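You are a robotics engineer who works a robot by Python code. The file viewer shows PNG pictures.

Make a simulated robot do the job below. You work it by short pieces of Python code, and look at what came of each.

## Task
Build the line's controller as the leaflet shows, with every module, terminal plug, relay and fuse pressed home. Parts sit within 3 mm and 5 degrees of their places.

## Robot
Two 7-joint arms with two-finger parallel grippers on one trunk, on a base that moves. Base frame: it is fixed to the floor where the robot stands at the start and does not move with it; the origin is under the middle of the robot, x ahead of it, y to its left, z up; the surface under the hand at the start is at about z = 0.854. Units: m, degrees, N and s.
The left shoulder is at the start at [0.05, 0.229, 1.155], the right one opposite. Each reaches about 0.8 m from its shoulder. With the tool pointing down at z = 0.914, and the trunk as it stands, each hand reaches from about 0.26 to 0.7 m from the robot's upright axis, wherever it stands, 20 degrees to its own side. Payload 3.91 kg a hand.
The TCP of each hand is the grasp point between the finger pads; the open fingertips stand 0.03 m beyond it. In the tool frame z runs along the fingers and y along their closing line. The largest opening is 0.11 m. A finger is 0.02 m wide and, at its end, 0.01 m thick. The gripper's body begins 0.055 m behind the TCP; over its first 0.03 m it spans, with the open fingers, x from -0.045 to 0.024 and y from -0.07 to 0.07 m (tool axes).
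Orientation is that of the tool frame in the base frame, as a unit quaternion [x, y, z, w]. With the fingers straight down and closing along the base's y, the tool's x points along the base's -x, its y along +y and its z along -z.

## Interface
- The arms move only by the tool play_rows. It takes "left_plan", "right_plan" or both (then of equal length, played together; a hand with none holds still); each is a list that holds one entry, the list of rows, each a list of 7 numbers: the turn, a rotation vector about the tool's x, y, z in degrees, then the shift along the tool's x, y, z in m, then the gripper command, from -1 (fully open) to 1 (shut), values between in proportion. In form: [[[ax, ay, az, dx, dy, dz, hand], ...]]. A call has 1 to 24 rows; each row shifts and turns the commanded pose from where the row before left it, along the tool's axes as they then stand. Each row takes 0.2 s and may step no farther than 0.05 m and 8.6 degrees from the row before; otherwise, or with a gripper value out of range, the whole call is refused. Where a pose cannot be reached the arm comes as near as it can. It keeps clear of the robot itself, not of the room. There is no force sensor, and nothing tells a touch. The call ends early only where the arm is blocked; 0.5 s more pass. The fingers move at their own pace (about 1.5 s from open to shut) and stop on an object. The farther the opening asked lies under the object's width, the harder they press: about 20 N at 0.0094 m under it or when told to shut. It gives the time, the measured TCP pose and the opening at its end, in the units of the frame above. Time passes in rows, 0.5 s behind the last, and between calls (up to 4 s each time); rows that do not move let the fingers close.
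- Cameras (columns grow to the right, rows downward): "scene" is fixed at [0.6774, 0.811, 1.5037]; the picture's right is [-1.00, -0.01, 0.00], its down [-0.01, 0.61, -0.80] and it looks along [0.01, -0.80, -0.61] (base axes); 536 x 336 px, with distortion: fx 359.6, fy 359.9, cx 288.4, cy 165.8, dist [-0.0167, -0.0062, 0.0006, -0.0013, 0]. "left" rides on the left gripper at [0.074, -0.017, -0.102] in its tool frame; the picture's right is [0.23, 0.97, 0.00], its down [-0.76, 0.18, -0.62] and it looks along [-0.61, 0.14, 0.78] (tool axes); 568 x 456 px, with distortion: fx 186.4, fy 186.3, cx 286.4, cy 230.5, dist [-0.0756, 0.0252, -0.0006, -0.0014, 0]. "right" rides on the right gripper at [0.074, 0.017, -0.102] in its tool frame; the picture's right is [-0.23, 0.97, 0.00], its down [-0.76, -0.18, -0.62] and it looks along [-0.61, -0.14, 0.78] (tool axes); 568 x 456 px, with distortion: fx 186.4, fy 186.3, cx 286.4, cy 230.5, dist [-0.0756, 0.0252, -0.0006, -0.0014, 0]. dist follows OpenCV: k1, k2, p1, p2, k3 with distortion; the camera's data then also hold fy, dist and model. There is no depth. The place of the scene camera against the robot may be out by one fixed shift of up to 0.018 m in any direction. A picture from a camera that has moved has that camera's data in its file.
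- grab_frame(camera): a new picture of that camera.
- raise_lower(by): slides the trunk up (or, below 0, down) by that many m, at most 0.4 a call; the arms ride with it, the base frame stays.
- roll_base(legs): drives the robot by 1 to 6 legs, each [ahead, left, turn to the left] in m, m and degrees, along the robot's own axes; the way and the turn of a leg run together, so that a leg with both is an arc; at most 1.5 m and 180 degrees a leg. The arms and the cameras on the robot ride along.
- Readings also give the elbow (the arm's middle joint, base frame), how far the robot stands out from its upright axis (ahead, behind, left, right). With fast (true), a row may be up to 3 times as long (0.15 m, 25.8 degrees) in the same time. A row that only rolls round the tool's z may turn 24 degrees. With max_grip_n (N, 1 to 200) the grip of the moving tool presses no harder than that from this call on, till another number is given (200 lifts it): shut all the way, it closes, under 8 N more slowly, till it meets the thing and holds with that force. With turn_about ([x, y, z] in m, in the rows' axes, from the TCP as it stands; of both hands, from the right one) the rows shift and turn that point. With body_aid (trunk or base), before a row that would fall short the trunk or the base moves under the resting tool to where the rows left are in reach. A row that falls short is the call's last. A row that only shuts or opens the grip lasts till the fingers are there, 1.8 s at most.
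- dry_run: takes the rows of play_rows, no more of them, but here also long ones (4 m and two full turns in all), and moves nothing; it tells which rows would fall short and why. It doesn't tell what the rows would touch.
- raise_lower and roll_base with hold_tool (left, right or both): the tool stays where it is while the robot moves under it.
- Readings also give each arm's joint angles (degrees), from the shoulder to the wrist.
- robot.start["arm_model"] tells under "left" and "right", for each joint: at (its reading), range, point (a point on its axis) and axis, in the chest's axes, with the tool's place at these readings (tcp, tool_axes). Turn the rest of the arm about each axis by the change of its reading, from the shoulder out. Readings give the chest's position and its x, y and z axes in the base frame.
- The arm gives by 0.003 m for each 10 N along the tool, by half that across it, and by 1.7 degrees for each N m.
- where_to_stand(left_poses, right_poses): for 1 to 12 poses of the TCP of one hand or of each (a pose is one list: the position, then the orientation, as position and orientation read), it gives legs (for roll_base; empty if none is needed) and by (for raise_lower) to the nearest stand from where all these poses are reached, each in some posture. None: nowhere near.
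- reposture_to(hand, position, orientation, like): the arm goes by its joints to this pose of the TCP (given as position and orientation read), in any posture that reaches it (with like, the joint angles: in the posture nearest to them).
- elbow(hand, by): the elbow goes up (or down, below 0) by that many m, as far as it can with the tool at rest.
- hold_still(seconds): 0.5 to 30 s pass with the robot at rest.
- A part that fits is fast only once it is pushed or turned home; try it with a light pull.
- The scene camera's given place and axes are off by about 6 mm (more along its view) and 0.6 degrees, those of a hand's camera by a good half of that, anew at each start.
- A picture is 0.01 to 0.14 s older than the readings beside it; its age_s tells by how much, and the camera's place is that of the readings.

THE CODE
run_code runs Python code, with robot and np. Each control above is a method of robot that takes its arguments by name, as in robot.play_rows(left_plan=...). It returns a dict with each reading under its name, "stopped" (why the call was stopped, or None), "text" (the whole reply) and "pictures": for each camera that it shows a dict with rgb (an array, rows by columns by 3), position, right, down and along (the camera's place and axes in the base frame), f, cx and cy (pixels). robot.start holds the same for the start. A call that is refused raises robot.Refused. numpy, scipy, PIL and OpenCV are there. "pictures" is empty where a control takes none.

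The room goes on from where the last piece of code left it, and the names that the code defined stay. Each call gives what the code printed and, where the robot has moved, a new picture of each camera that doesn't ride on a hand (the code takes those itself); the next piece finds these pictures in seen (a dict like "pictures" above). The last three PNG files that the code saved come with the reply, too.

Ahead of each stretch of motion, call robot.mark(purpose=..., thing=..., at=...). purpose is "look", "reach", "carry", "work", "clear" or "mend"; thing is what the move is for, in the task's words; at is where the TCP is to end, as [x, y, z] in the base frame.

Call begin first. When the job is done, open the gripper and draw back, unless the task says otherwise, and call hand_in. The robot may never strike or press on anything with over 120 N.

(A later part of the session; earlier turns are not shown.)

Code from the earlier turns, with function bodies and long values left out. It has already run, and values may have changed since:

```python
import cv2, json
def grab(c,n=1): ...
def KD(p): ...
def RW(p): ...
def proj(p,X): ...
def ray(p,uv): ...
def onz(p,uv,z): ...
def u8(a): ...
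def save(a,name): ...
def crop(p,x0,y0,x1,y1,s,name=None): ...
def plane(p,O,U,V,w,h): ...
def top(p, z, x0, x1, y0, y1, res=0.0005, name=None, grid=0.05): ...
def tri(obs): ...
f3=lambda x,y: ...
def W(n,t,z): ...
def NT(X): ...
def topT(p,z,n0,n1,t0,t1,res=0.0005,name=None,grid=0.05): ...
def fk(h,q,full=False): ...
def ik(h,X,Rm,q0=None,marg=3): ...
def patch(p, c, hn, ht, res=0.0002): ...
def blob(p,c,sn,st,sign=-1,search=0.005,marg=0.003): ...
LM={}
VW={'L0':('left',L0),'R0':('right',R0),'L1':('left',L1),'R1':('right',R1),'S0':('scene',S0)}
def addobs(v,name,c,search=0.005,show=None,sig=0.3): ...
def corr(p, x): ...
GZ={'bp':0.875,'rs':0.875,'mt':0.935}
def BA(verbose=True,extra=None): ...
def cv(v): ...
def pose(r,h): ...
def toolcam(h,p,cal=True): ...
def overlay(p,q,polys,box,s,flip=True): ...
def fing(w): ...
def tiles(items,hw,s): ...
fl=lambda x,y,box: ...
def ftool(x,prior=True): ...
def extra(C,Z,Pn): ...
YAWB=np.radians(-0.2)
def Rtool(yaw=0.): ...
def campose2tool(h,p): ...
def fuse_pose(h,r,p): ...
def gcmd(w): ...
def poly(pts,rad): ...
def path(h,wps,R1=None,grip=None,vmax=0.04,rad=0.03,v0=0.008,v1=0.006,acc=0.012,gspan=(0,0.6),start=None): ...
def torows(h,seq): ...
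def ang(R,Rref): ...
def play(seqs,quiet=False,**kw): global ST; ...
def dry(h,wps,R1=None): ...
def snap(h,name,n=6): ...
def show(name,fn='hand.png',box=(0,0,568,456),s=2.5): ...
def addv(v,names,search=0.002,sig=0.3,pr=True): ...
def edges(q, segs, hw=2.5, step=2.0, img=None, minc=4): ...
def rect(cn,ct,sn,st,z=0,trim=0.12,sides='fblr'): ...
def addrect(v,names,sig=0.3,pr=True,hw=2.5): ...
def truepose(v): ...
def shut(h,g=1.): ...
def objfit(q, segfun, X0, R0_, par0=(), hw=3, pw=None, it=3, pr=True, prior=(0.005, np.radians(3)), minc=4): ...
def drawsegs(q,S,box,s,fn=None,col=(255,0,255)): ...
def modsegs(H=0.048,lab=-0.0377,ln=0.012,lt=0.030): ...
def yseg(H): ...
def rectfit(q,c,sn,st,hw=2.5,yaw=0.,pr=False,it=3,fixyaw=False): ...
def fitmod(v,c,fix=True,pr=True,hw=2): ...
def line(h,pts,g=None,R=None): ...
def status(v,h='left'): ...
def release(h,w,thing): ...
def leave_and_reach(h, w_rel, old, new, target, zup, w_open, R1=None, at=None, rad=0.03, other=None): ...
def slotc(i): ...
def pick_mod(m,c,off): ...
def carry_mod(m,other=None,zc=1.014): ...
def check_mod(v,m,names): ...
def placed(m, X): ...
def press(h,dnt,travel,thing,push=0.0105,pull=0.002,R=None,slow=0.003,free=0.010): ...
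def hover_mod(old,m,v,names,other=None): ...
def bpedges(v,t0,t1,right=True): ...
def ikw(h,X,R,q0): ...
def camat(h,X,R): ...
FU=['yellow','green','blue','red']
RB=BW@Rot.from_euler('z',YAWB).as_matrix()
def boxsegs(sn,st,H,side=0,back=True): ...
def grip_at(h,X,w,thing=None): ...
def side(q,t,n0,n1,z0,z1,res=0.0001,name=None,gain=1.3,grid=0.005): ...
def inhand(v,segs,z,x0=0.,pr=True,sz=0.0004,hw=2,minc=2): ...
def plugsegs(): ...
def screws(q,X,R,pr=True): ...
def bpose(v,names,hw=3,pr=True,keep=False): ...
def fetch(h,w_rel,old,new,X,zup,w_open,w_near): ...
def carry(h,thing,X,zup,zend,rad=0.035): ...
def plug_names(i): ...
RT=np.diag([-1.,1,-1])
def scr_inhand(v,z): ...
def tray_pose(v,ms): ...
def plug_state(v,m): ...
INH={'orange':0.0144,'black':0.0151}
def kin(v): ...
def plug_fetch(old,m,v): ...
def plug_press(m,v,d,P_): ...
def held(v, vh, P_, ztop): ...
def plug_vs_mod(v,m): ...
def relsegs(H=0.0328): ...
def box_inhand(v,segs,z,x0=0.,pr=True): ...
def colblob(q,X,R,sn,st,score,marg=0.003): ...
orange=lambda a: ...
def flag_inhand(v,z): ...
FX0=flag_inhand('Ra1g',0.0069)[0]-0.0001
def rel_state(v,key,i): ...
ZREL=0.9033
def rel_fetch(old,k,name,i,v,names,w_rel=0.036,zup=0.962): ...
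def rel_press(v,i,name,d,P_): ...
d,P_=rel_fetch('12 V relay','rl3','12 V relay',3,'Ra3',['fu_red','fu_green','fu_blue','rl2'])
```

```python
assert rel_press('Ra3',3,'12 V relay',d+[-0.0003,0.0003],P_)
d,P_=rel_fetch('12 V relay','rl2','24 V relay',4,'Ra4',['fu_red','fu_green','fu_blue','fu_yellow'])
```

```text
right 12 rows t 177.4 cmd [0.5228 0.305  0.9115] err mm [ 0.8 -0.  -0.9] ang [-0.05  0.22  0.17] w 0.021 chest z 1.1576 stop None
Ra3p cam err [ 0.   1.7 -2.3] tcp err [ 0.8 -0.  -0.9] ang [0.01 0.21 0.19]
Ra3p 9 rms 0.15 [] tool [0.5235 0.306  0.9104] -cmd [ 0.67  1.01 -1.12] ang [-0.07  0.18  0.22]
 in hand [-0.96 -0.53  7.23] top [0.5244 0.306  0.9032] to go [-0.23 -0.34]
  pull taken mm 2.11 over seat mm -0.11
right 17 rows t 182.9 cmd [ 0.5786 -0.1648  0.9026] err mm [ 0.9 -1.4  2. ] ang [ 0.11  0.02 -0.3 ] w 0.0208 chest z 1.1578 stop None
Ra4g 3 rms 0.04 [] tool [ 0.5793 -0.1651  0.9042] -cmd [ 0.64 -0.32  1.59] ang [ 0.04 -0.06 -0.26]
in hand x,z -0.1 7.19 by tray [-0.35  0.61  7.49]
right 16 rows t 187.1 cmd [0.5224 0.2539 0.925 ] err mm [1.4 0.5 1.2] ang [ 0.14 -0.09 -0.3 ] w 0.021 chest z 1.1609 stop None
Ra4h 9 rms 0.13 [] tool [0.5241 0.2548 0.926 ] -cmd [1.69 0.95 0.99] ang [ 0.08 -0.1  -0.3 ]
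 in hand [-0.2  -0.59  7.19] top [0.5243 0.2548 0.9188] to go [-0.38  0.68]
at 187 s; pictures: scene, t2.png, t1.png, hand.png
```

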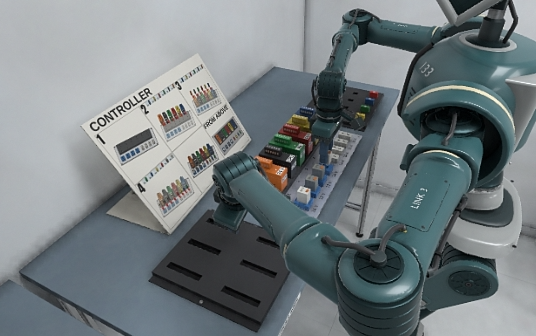

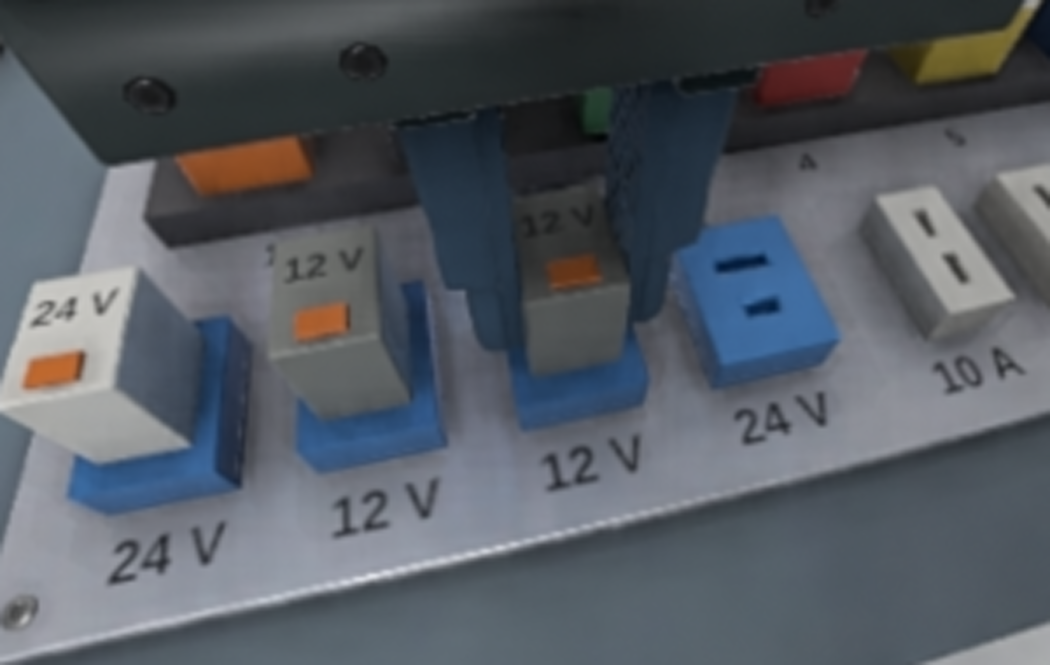

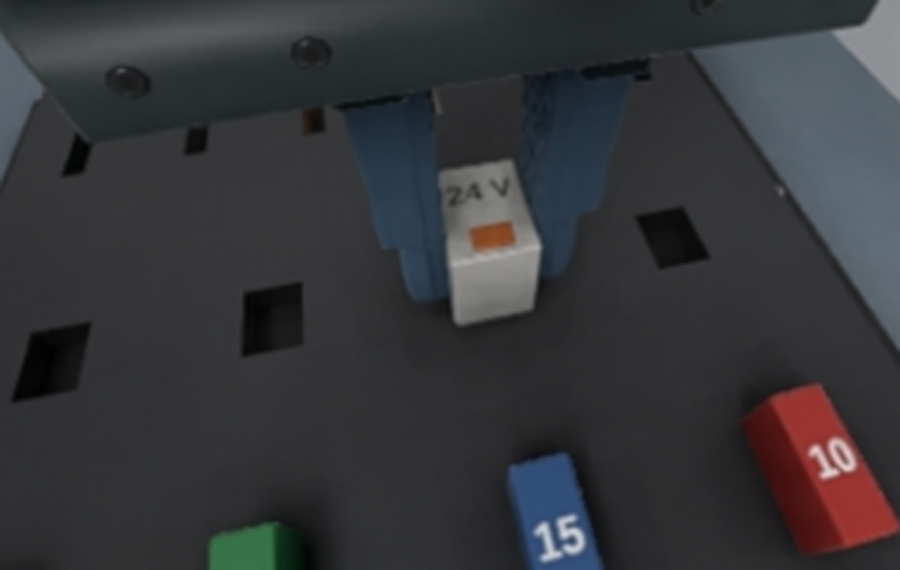

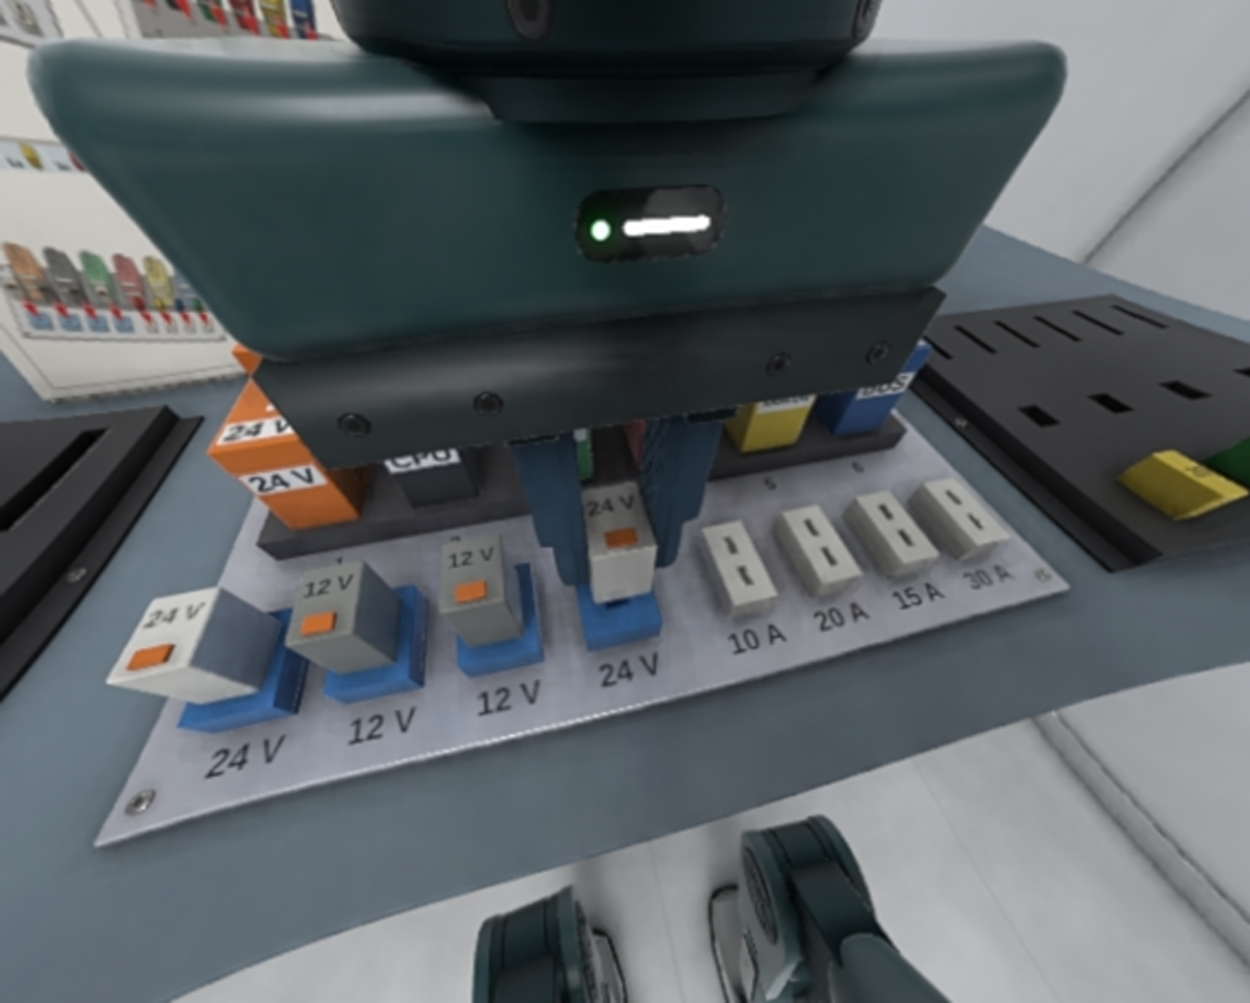

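```python
print(rel_press('Ra4',4,'24 V relay',d+[-0.0001,0.0003],P_))
for m in FU: LM['fu_'+m]['s']=(0.030,0.012)
GZ['tr']=0.8622
for i in range(4): LM[f'rp{i}']=dict(c=np.r_[LM[f'rl{i}']['c'][:2],0.8622],s=(0.020,0.017),sg=-1,g='tr')
addrect('Ra1g',['fu_'+m for m in FU]+['rl0','rl2','rl3'],hw=2); addrect('Ra2g',['fu_yellow','fu_green','fu_blue','rl2','rp1'],hw=2); addrect('Ra3g',['fu_red','fu_blue','rl2','rp1'],hw=2); addrect('Ra4g',['fu_red','fu_blue','fu_green','rp0','rp1','rp3'],hw=2)
BA(False,extra=extra); print({k:round(float(z),4) for k,z in GZ.items()})
for k in LM:
    if k[:2] in('fu','rp'): print(k,np.round(LM[k]['c'],4))
for v,m,sd in(('Ra1g','red',1),('Ra1g','blue',1),('Ra2g','green',1),('Ra4g','red',1),('Ra3g','blue',-1)):
    X,R,par,S=objfit(cv(v),lambda H,a,b:rect(0,0,a,b)+[([-0.012,sd*b/2,-H],[0.012,sd*b/2,-H])],W(*LM['fu_'+m]['c']),RB,(0.020,0.030,0.012),prior=([0.002,0.002,0.0002],np.radians([0.01,0.01,1])),hw=2.5,minc=2)
show('Ra1g','t1.png',box=(50,30,400,200),s=4)
```

```text
right 12 rows t 189.8 cmd [0.5219 0.2549 0.9115] err mm [ 1.3  0.7 -0.3] ang [ 0.22  0.05 -0.19] w 0.021 chest z 1.1595 stop None
Ra4p cam err [2.1 1.1 0.1] tcp err [ 1.3  0.7 -0.3] ang [ 0.29  0.07 -0.23]
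Ra4p 9 rms 0.16 [] tool [0.5236 0.2559 0.9108] -cmd [ 1.7   1.02 -0.7 ] ang [ 0.31  0.11 -0.21]
 in hand [-0.21 -0.61  7.19] top [0.5238 0.2559 0.9036] to go [ 0.26 -0.56]
  pull taken mm 1.69 over seat mm 0.31
True
fu_yellow [-0.  0.] [29.8 12.4]; fu_green [ 0.1 -0.1] [29.9 12.7]; fu_blue [0.  0.1] [30.  12.9]; fu_red [-0.1  0.3] [30.  13.1]; rl0 [0.3 0.1] [28.  21.3]; rl2 [-0.1 -0. ] [28.3 21.7]; rl3 [-0.1 -0.1] [28.1 22. ]; 
fu_yellow [-0.  0.] [30.  12.8]; fu_green [ 0.  -0.1] [30.1 12.9]; fu_blue [0.  0.1] [30.1 13.1]; rl2 [-0.1  0. ] [28.4 22.2]; rp1 [ 0.7 -0.4] [19.7 16.7]; 
fu_red [-0.  0.] [30.  12.9]; fu_blue [0. 0.] [29.7 12.3]; rl2 [-0.1 -0.1] [28.2 21.4]; rp1 [0.8 0.4] [19.7 16.7]; 
fu_red [-0.  0.] [30.1 12.9]; fu_blue [-0. -0.] [30.  12.8]; fu_green [ 0. -0.] [29.8 12.3]; rp0 [1.  0.6] [19.7 16.7]; rp1 [0.7 0.3] [19.8 16.8]; rp3 [ 0.9 -0.8] [19.7 16.7]; 
{'bp': 0.8688, 'rs': 0.8687, 'mt': 0.9165, 'pt': 0.9236, 'pl': 0.8534, 'pg': 0.8815, 'rl': 0.8957, 'fu': 0.8812, 'sk': 0.8691, 'tr': 0.8617}
fu_yellow [ 0.5107 -0.0444  0.8812]
fu_green [ 0.5105 -0.1046  0.8812]
fu_blue [ 0.5102 -0.1647  0.8812]
fu_red [ 0.5101 -0.2249  0.8812]
rp0 [ 0.5808 -0.0449  0.8617]
rp1 [ 0.5806 -0.105   0.8617]
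rp2 [ 0.5796 -0.1645  0.8622]
rp3 [ 0.5802 -0.2253  0.8617]
 fit d [-0.01  0.07 -0.  ] deg [ 0.   -0.   -0.12] par [18.81 30.12 13.15] sd [0.05 0.23 0.2 ] [0.01 0.01 0.41] [0.19 0.11 0.14] n [ 9  7 29 26 26] med [-0.0, 0.0, 0.0, -0.0, -0.0]
 fit d [ 0.03 -0.01  0.  ] deg [ 0.    0.   -0.08] par [18.7  30.1  12.93] sd [0.05 0.13 0.2 ] [0.01 0.01 0.37] [0.43 0.1  0.11] n [10  8 29 25 26] med [-0.0, -0.0, 0.0, 0.0, 0.0]
 fit d [-0.   -0.02  0.  ] deg [-0.   -0.    0.03] par [18.82 30.14 12.99] sd [0.05 0.14 0.2 ] [0.01 0.01 0.36] [0.45 0.1  0.11] n [10  8 27 23 26] med [-0.0, -0.0, 0.0, 0.0, 0.0]
 fit d [ 0.02  0.01 -0.  ] deg [ 0.    0.   -0.41] par [18.91 30.19 12.95] sd [0.05 0.13 0.2 ] [0.01 0.01 0.35] [0.27 0.1  0.11] n [10  8 28 23 26] med [0.0, -0.0, 0.0, 0.0, 0.0]
 fit d [-0.05  0.   -0.  ] deg [-0.   -0.    0.49] par [20.3  29.76 12.36] sd [0.04 0.08 0.2 ] [0.01 0.01 0.31] [0.55 0.09 0.09] n [13 10 33 32 28] med [0.1, 0.0, -0.0, 0.0, -0.0]
at 190 s; pictures: scene, t2.png, t1.png
```

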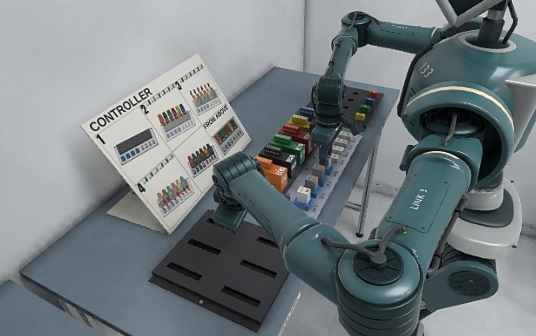

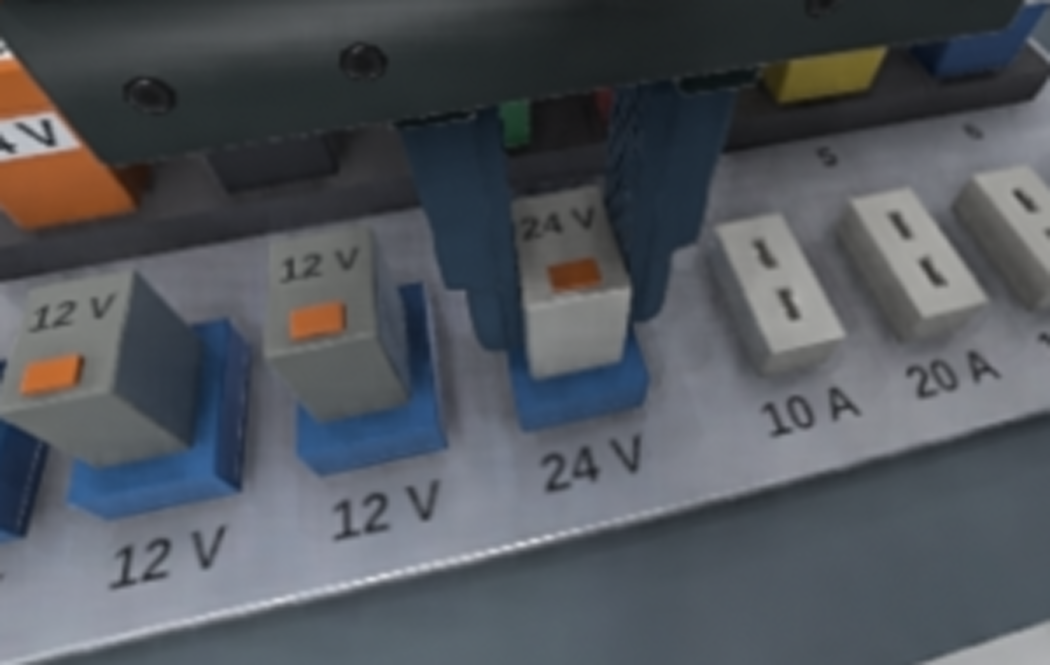

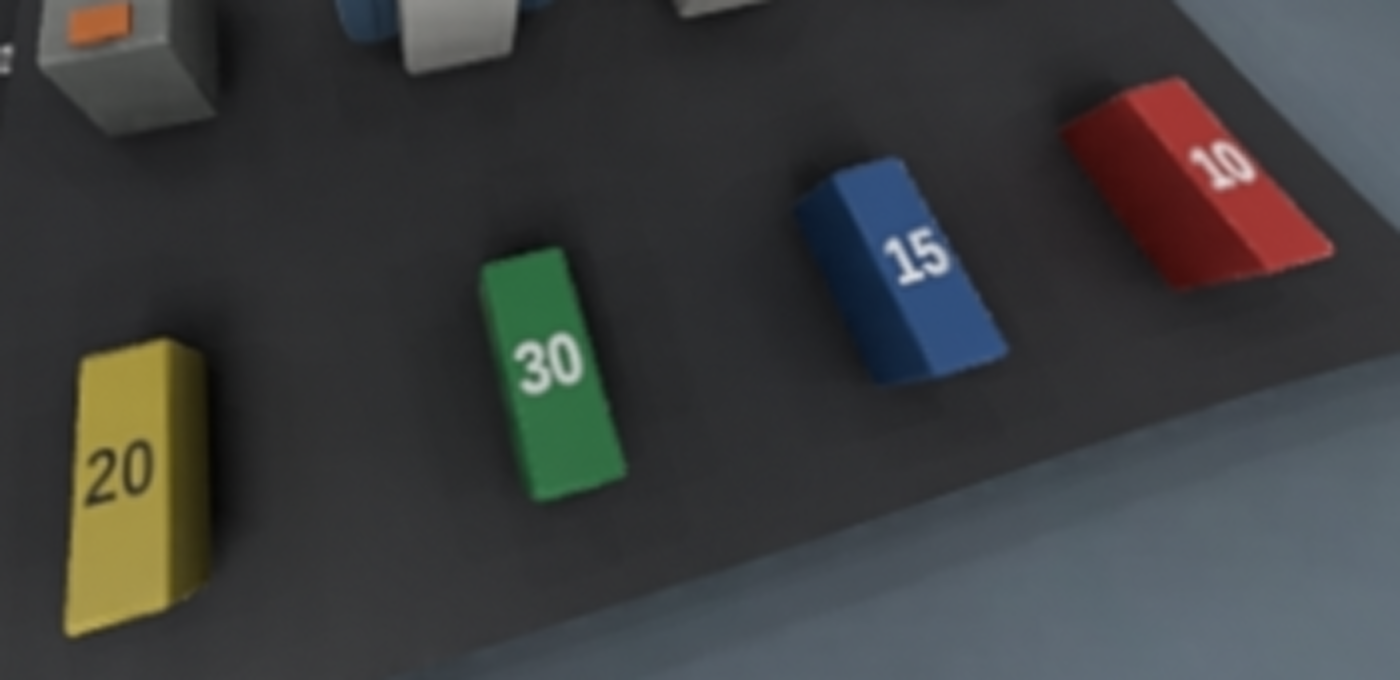

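```python
for m in FU: LM['fu_'+m]['s']=(0.030,0.0128)
LM['rp2']['c']=(LM['rp1']['c']+LM['rp3']['c'])/2
for i in range(4): LM[f'rp{i}']['s']=(0.0197,0.0167)
FLEFT=list(FU); FN={'red':'red 10 A fuse','yellow':'yellow 20 A fuse','blue':'blue 15 A fuse','green':'green 30 A fuse'}; FI={'red':1,'yellow':2,'blue':3,'green':4}
ZFU=0.8886
def fuse_inhand(v,z,pr=True):
    h,p=VW[v]; q=toolcam(h,p); a,b,H=0.015,0.0065,0.0189
    S_=[([-a,-b*.7,0],[-a,b*.7,0]),([a,-b*.7,0],[a,b*.3,0]),([-a,-b*.7,-H],[-a,b*.7,-H]),([-a*.9,-b,0],[a*.9,-b,0])]
    X,R,_,S=objfit(q,lambda:S_,np.array([0,-0.0003,z]),RT,prior=([0.003,0.0003,1e-5],np.radians([0.01,0.01,0.01])),hw=3,pr=pr,minc=2)
    return X[0],S,q
def fuse_state(v,m):
    i=FI[m]; names=[f'{a}{j}' for j in range(i+1,5) for a in('fh','fa','fb')]+EXTRA
    Xt,Rt=bpose(v,names,hw=2); x0,z=INH[m+'f']; x=x0+fuse_inhand(v,z)[0]-INH[m+'e']
    P_=NT(Xt+Rt@[x,0,z]); pins=NT(Xt+Rt@[x,0,z+0.025]); d=(LM[f'fh{i}']['c']-pins)[:2]
    print(' in hand',np.round(np.array([x,z])*1e3,2),'top',np.round(P_,4),'to go',np.round(d*1e3,2)); return d,P_
EXTRA=[]
def fuse_fetch(old,m,w_rel,zup):
    c=LM['fu_'+m]['c']; FLEFT.remove(m); v='F'+m
    r=fetch('right',w_rel,old,FN[m],[c[0]-0.001,c[1]-0.0004,0.895],zup,0.028,0.026)
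    snap('right',v+'g'); Xg,Rg=bpose(v+'g',['fu_'+k for k in FLEFT]+[f'rp{i}' for i in range(4) if abs(i-FU.index(m))>0],hw=2.5)
    T=(W(*c)-Xg)@Rg; z=T[2]; xe,S,q=fuse_inhand(v+'g',z); drawsegs(q,S,(240,160,330,250),8,'t1.png')
    print('by tray',np.round(T*1e3,2),'by edges x',round(xe*1e3,2),'kin z',round((kin(v+'g')[2]-c[2])*1e3,2))
    x=(T[0]+xe)/2; INH[m+'f']=(x,z); INH[m+'e']=xe
    assert 0.010<r['right_grip_width']<0.015 and abs(x)<0.003
    s=LM[f'fh{FI[m]}']['c']
    carry('right',FN[m],[s[0]+x-0.0013,s[1]-0.0008,0.918],0.948,0.903,rad=0.025)
    snap('right',v+'h',8); show(v+'h',s=2.2)
    return fuse_state(v+'h',m)
def fuse_press(m,d,P_):
    v='F'+m; assert abs(d).max()<0.003
    press('right',d,P_[2]-ZFU,FN[m],push=0.008,pull=0.0017)
    snap('right',v+'p',8); status(v+'p','right'); show(v+'p','t2.png',box=(150,100,450,290),s=3.5); d,P_=fuse_state(v+'p',m); return held(v+'p',v+'h',P_,ZFU)
d,P_=fuse_fetch('24 V relay','red',0.036,0.952)
```

```text
right 17 rows t 195.1 cmd [ 0.5091 -0.2253  0.895 ] err mm [1.3 0.1 1.3] ang [0.2  0.16 0.06] w 0.0122 chest z 1.1557 stop None
Fredg 4 rms 0.21 [] tool [ 0.5103 -0.2257  0.8968] -cmd [ 1.27 -0.47  1.78] ang [ 0.05  0.12 -0.04]
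 fit d [-0.18 -0.17  0.  ] deg [-0. -0. -0.] par [] sd [0.09 0.1  0.01] [0.01 0.01 0.01] [] n [ 8  5  7 17] med [0.8, -0.4, -0.1, 0.0]
by tray [ 0.23  0.86 15.57] by edges x 0.18 kin z 14.75
right 15 rows t 198.5 cmd [0.523  0.1978 0.918 ] err mm [ 0.  -1.   1.3] ang [0.2  0.16 0.06] w 0.0122 chest z 1.1605 stop None
Fredh 9 rms 0.08 [] tool [0.5235 0.198  0.9198] -cmd [0.47 0.22 1.79] ang [ 0.18  0.11 -0.02]
 fit d [ 0.47 -0.31  0.  ] deg [-0.  0. -0.] par [] sd [0.09 0.14 0.01] [0.01 0.01 0.01] [] n [ 8  1  7 16] med [-0.2, -0.8, 0.3, 0.1]
 in hand [-0.44 15.57] top [0.5239 0.1981 0.9042] to go [0.26 0.45]
at 198 s; pictures: scene, t1.png, hand.png
```

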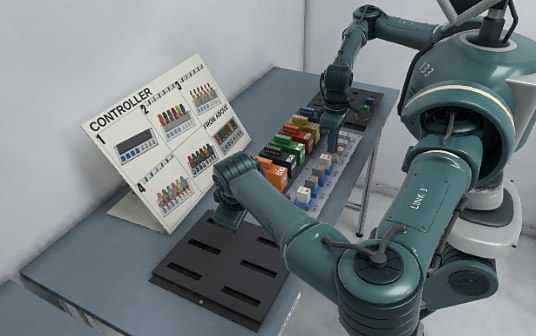

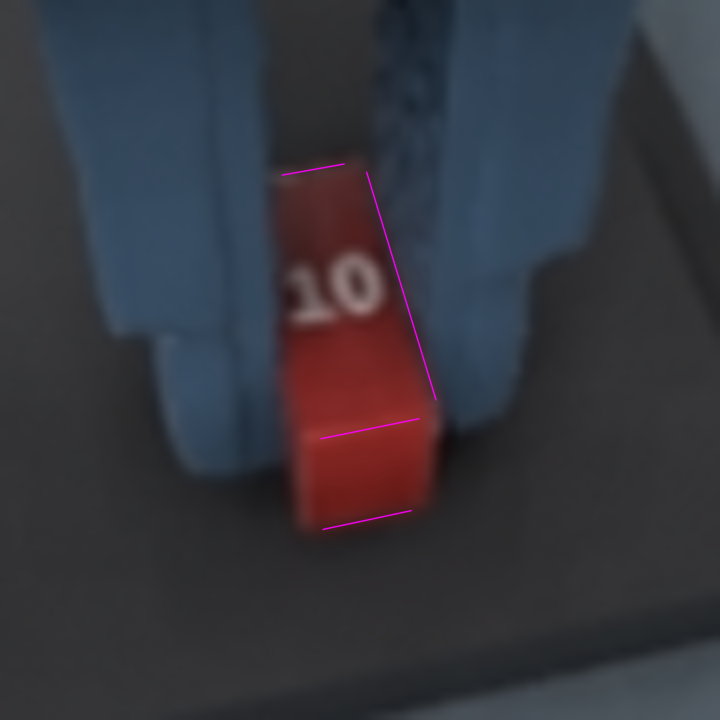

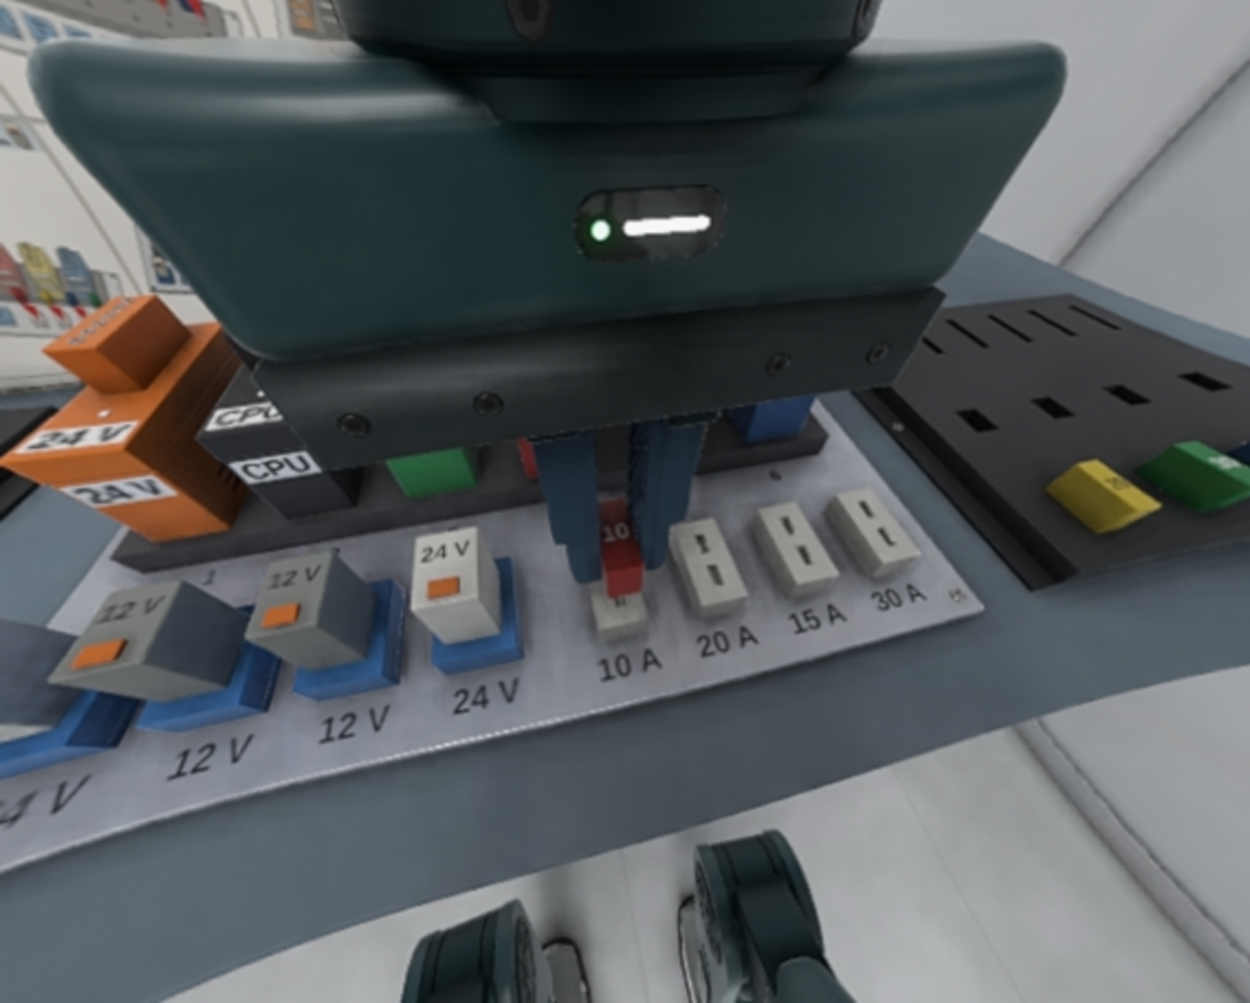

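```python
def label_shift(v0,v1,z):
    A=[]
    for v in(v0,v1):
        h,p=VW[v]; q=toolcam(h,p); a=plane(q,np.array([-0.008,-0.0045,z]),[0,0.0001,0],[0.0001,0,0],90,160); g=a.min(2) if 'yellow' not in v else a[...,1]
        g=g/cv2.GaussianBlur(g,(0,0),25); A.append(g.astype(np.float32))
    m=cv2.matchTemplate(A[1],A[0][30:-30,8:-8],cv2.TM_CCOEFF_NORMED); i,j=np.unravel_index(m.argmax(),m.shape); return (i-30)*1e-4,(j-8)*1e-4,float(m.max())
def fuse_state(v,m):
    i=FI[m]; names=[f'{a}{j}' for j in range(i+1,5) for a in('fh','fa','fb')]+EXTRA
    Xt,Rt=bpose(v,names,hw=2); x0,z=INH[m+'f']; sx,sy,sc=label_shift('F'+m+'g',v,z); x=x0+sx
    P_=NT(Xt+Rt@[x,0,z]); pins=NT(Xt+Rt@[x,0,z+0.025]); d=(LM[f'fh{i}']['c']-pins)[:2]
    print(' slip',round(sx*1e3,1),round(sy*1e3,1),round(sc,2),'in hand',np.round(np.array([x,z])*1e3,2),'top',np.round(P_,4),'to go',np.round(d*1e3,2)); return d,P_
d,P_=fuse_state('Fredh','red')
print(fuse_press('red',d+[-0.0002,0.0003],P_))
```

```text
Fredh 9 rms 0.08 [] tool [0.5235 0.198  0.9198] -cmd [0.47 0.22 1.79] ang [ 0.18  0.11 -0.02]
 slip -0.1 0.0 0.99 in hand [ 0.1  15.57] top [0.5234 0.1981 0.9042] to go [0.8  0.45]
right 11 rows t 200.9 cmd [0.5236 0.1986 0.9041] err mm [ 1.8 -0.7  0.3] ang [ 0.31  0.18 -0.07] w 0.0122 chest z 1.1601 stop None
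Fredp cam err [ 0.5  0.7 -0. ] tcp err [ 1.8 -0.7  0.3] ang [ 0.3   0.13 -0.07]
Fredp 9 rms 0.13 [] tool [0.5247 0.1992 0.9042] -cmd [1.05 0.61 0.1 ] ang [ 0.3   0.11 -0.04]
 slip -0.1 0.0 0.99 in hand [ 0.1  15.57] top [0.5246 0.1993 0.8886] to go [-0.38 -0.77]
  pull taken mm 1.69 over seat mm 0.01
True
at 201 s; pictures: scene, t2.png
```

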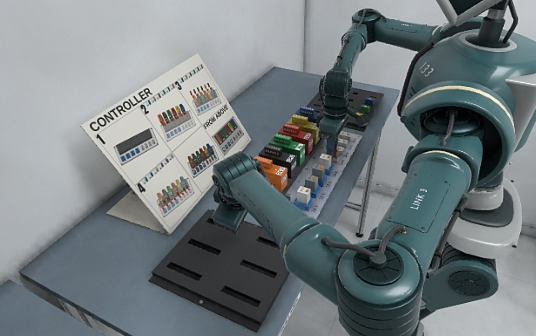

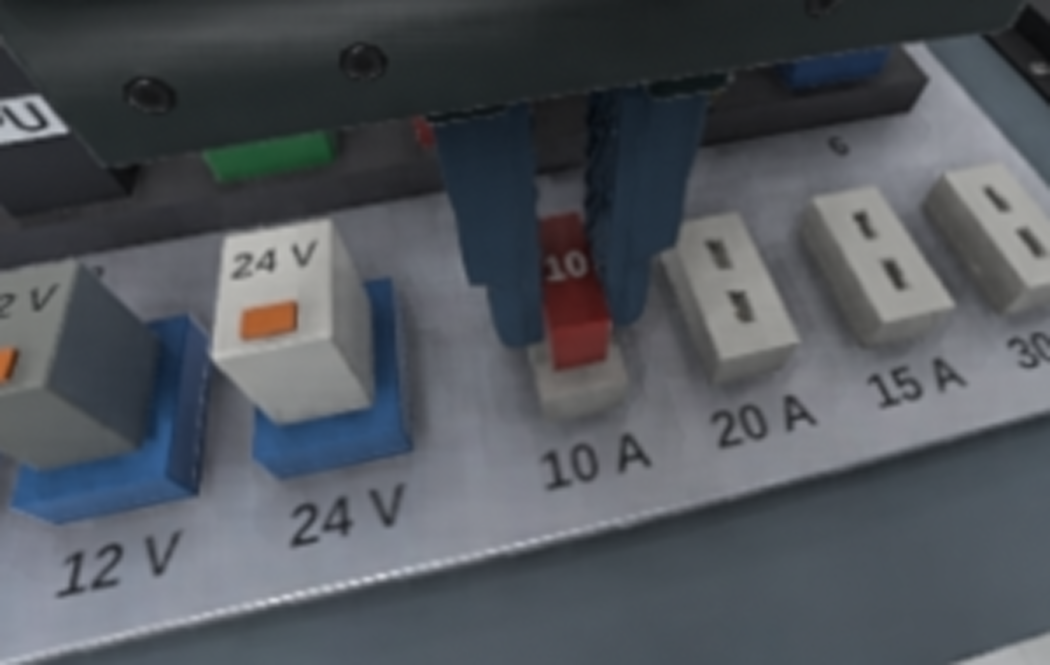

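```python
d,P_=fuse_fetch(FN['red'],'yellow',0.026,0.942)
```

```text
right 12 rows t 204.7 cmd [ 0.5097 -0.0448  0.895 ] err mm [ 0.1 -1.2  3. ] ang [0.11 0.02 0.06] w 0.0123 chest z 1.16 stop None
Fyellowg 4 rms 0.43 ['rp3'] tool [ 0.5096 -0.0448  0.8966] -cmd [-0.11  0.    1.59] ang [ 0.2  -0.2   0.18]
 fit d [1.48 0.03 0.  ] deg [ 0.  0. -0.] par [] sd [0.12 0.09 0.01] [0.01 0.01 0.01] [] n [ 8  5  7 19] med [-0.6, 0.1, 0.5, 0.1]
by tray [-1.06  0.34 15.38] by edges x -1.48 kin z 15.01
right 10 rows t 207.1 cmd [0.5215 0.1559 0.918 ] err mm [ 0.3 -2.4  1.6] ang [-0.09 -0.14 -0.05] w 0.0122 chest z 1.1607 stop None
Fyellowh 6 rms 0.16 [] tool [0.5216 0.1554 0.9193] -cmd [ 0.15 -0.49  1.34] ang [ 0.05 -0.06  0.03]
 slip 0.0 0.0 0.99 in hand [-1.27 15.38] top [0.5229 0.1554 0.904 ] to go [1.11 1.25]
at 207 s; pictures: scene, t1.png, hand.png
```

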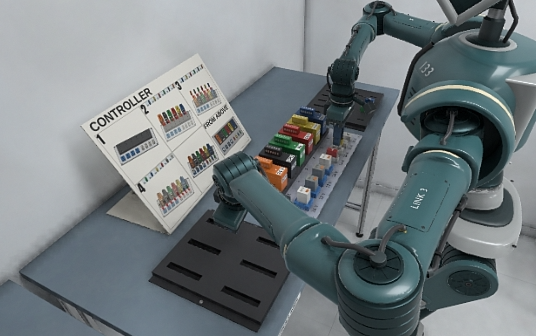

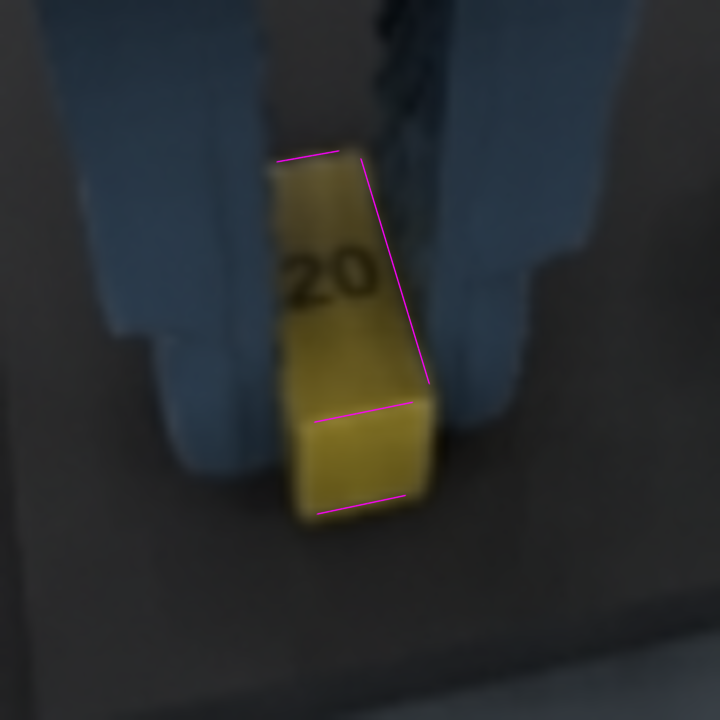

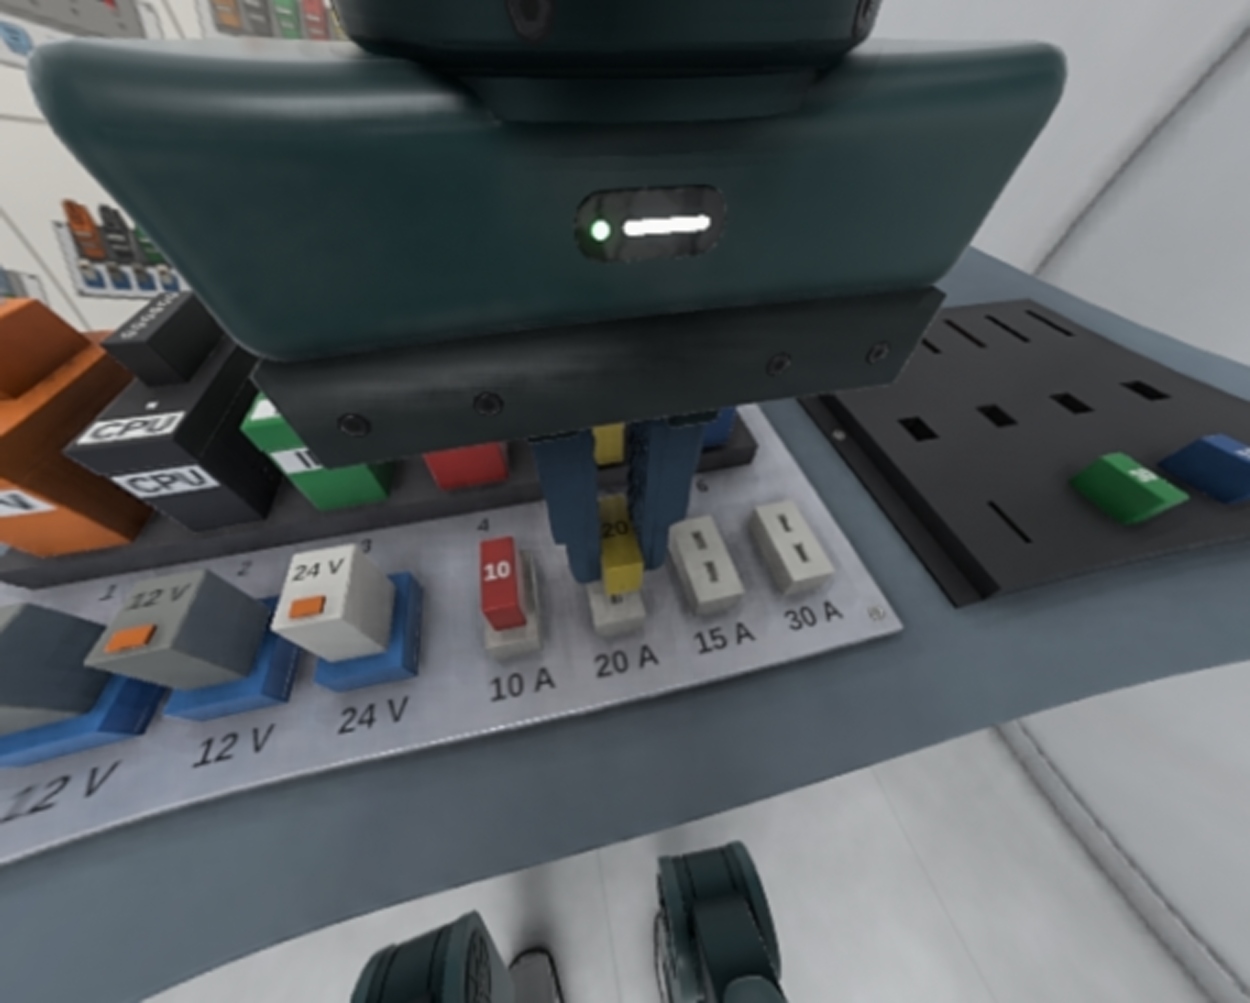

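```python
ok=fuse_press('yellow',d+[0.0003,0.0004],P_); print(ok); assert ok
d,P_=fuse_fetch(FN['yellow'],'blue',0.026,0.942)
```

```text
right 11 rows t 209.4 cmd [0.5229 0.1575 0.9043] err mm [ 0.1 -1.8 -1. ] ang [0.11 0.02 0.06] w 0.0122 chest z 1.1602 stop None
Fyellowp cam err [-0.5  0.7 -1.5] tcp err [ 0.1 -1.8 -1. ] ang [0.14 0.08 0.01]
Fyellowp 6 rms 0.18 [] tool [0.5236 0.1573 0.9037] -cmd [ 0.72 -0.2  -0.62] ang [0.11 0.05 0.03]
 slip 0.0 0.0 0.99 in hand [-1.27 15.38] top [0.5249 0.1573 0.8883] to go [-0.8  -0.73]
  pull taken mm 1.97 over seat mm -0.27
True
right 14 rows t 213.7 cmd [ 0.5092 -0.1651  0.895 ] err mm [ 1.8 -0.8  0.9] ang [-0.11 -0.02  0.17] w 0.0122 chest z 1.1606 stop None
Fblueg 2 rms 0.11 [] tool [ 0.5096 -0.1657  0.8956] -cmd [ 0.38 -0.56  0.58] ang [ 0.04 -0.04  0.09]
 fit d [ 1.15 -0.41  0.  ] deg [0. 0. 0.] par [] sd [0.13 0.14 0.01] [0.01 0.01 0.01] [] n [ 8  5  7 18] med [-0.7, 0.1, 0.5, -0.0]
by tray [-0.61  0.95 14.37] by edges x -1.15 kin z 14.33
right 12 rows t 216.5 cmd [0.5217 0.1138 0.918 ] err mm [-0.7 -1.3  2.2] ang [-0.22 -0.05  0.06] w 0.0121 chest z 1.1607 stop None
Fblueh 3 rms 0.2 [] tool [0.5214 0.1138 0.9193] -cmd [-0.24  0.02  1.29] ang [-0.11  0.06  0.09]
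 slip 0.0 0.0 0.99 in hand [-0.88 14.37] top [0.5223 0.1138 0.9049] to go [1.58 0.86]
at 216 s; pictures: scene, t2.png, t1.png, hand.png
```

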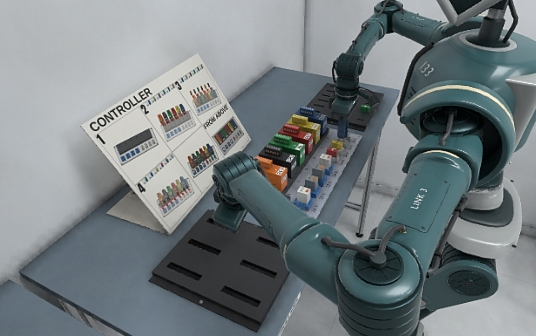

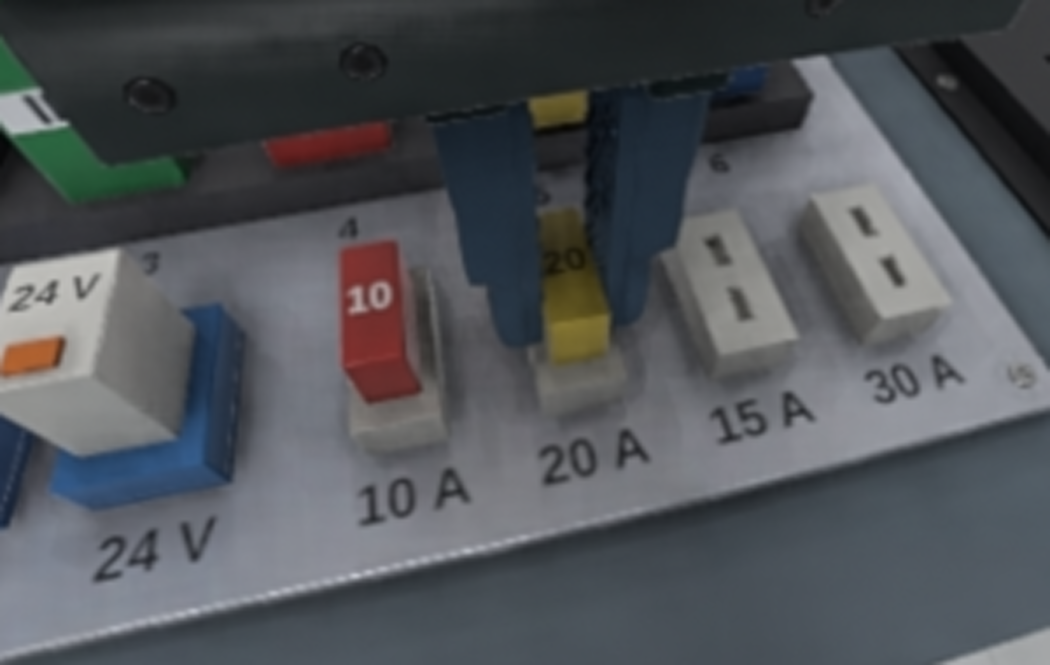

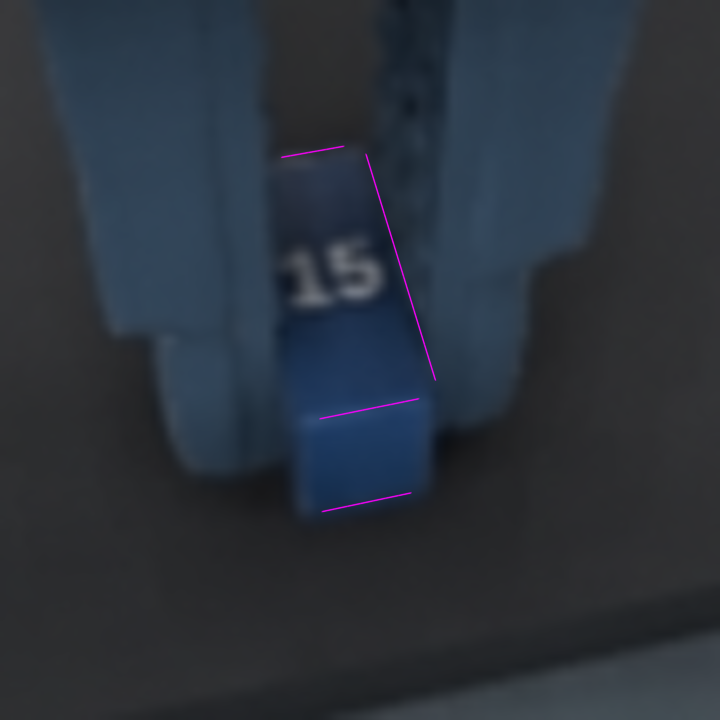

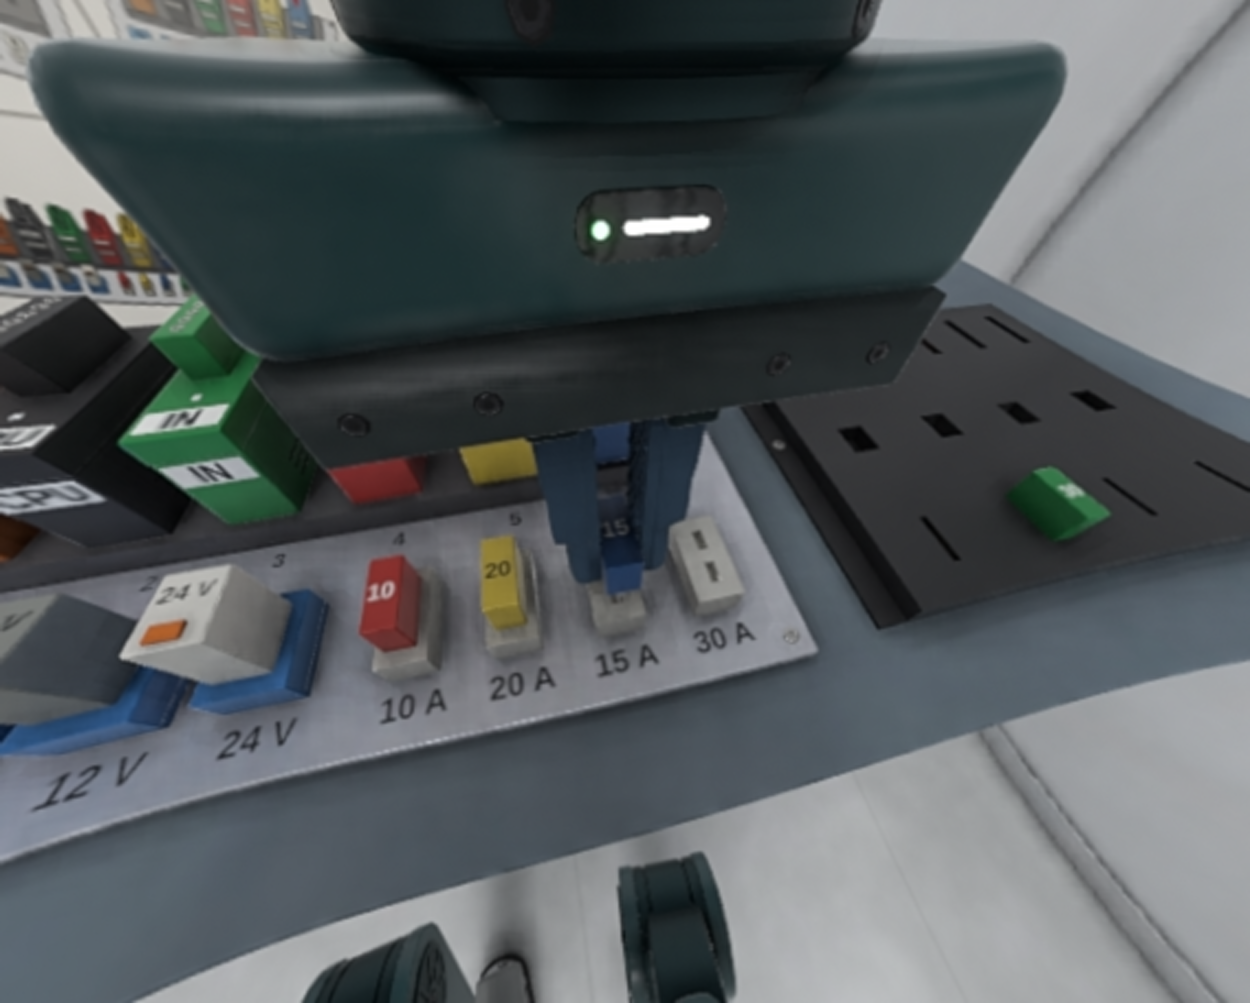

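```python
GZ['pf']=ZFU
def learn_fuse(m,vs):
    cs=[]
    for v in vs:
        x=rectfit(cv(v),np.r_[LM[f'fh{FI[m]}']['c'][:2],ZFU],0.030,0.0128,hw=2,fixyaw=True,yaw=YAWB)
        if x is not None: cs.append(x[:2]); print(m,v,np.round((x[:2]-LM[f'fh{FI[m]}']['c'][:2])*1e3,2),np.round(x[2:4]*1e3,1))
    LM['pf_'+m]=dict(c=np.r_[np.mean(cs,0),ZFU],s=(0.030,0.0128),sg=1,g='pf'); EXTRA.append('pf_'+m)
learn_fuse('red',['Fyellowh','Fyellowp']); d,P_=fuse_state('Fblueh','blue'); learn_fuse('yellow',['Fblueh'])
ok=fuse_press('blue',d+[0.0003,0.0005],P_); print(ok)
```

```text
red Fyellowh [0.16 0.1 ] [29.4 13. ]
red Fyellowp [0.26 0.15] [29.4 12.8]
Fblueh 4 rms 0.17 [] tool [0.5217 0.1136 0.9188] -cmd [ 0.03 -0.19  0.81] ang [-0.11  0.06  0.08]
 slip 0.0 0.0 0.99 in hand [-0.88 14.37] top [0.5226 0.1136 0.9044] to go [1.32 1.07]
yellow Fblueh [ 0.3  -0.29] [29.5 12.7]
right 11 rows t 218.8 cmd [0.5233 0.1154 0.9039] err mm [ 1.3 -2.4 -1.8] ang [-0.22 -0.05  0.06] w 0.0121 chest z 1.1603 stop None
Fbluep cam err [-1.4 -0.6 -1.5] tcp err [ 1.3 -2.4 -1.8] ang [-0.17  0.01  0.02]
Fbluep 5 rms 0.17 [] tool [0.524  0.1152 0.9023] -cmd [ 0.75 -0.18 -1.59] ang [-0.13 -0.04  0.05]
 slip -0.1 0.0 0.99 in hand [-0.98 14.37] top [0.525  0.1152 0.8879] to go [-1.2 -0.5]
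  pull taken mm 2.4 over seat mm -0.7
True
at 219 s; pictures: scene, t2.png
```

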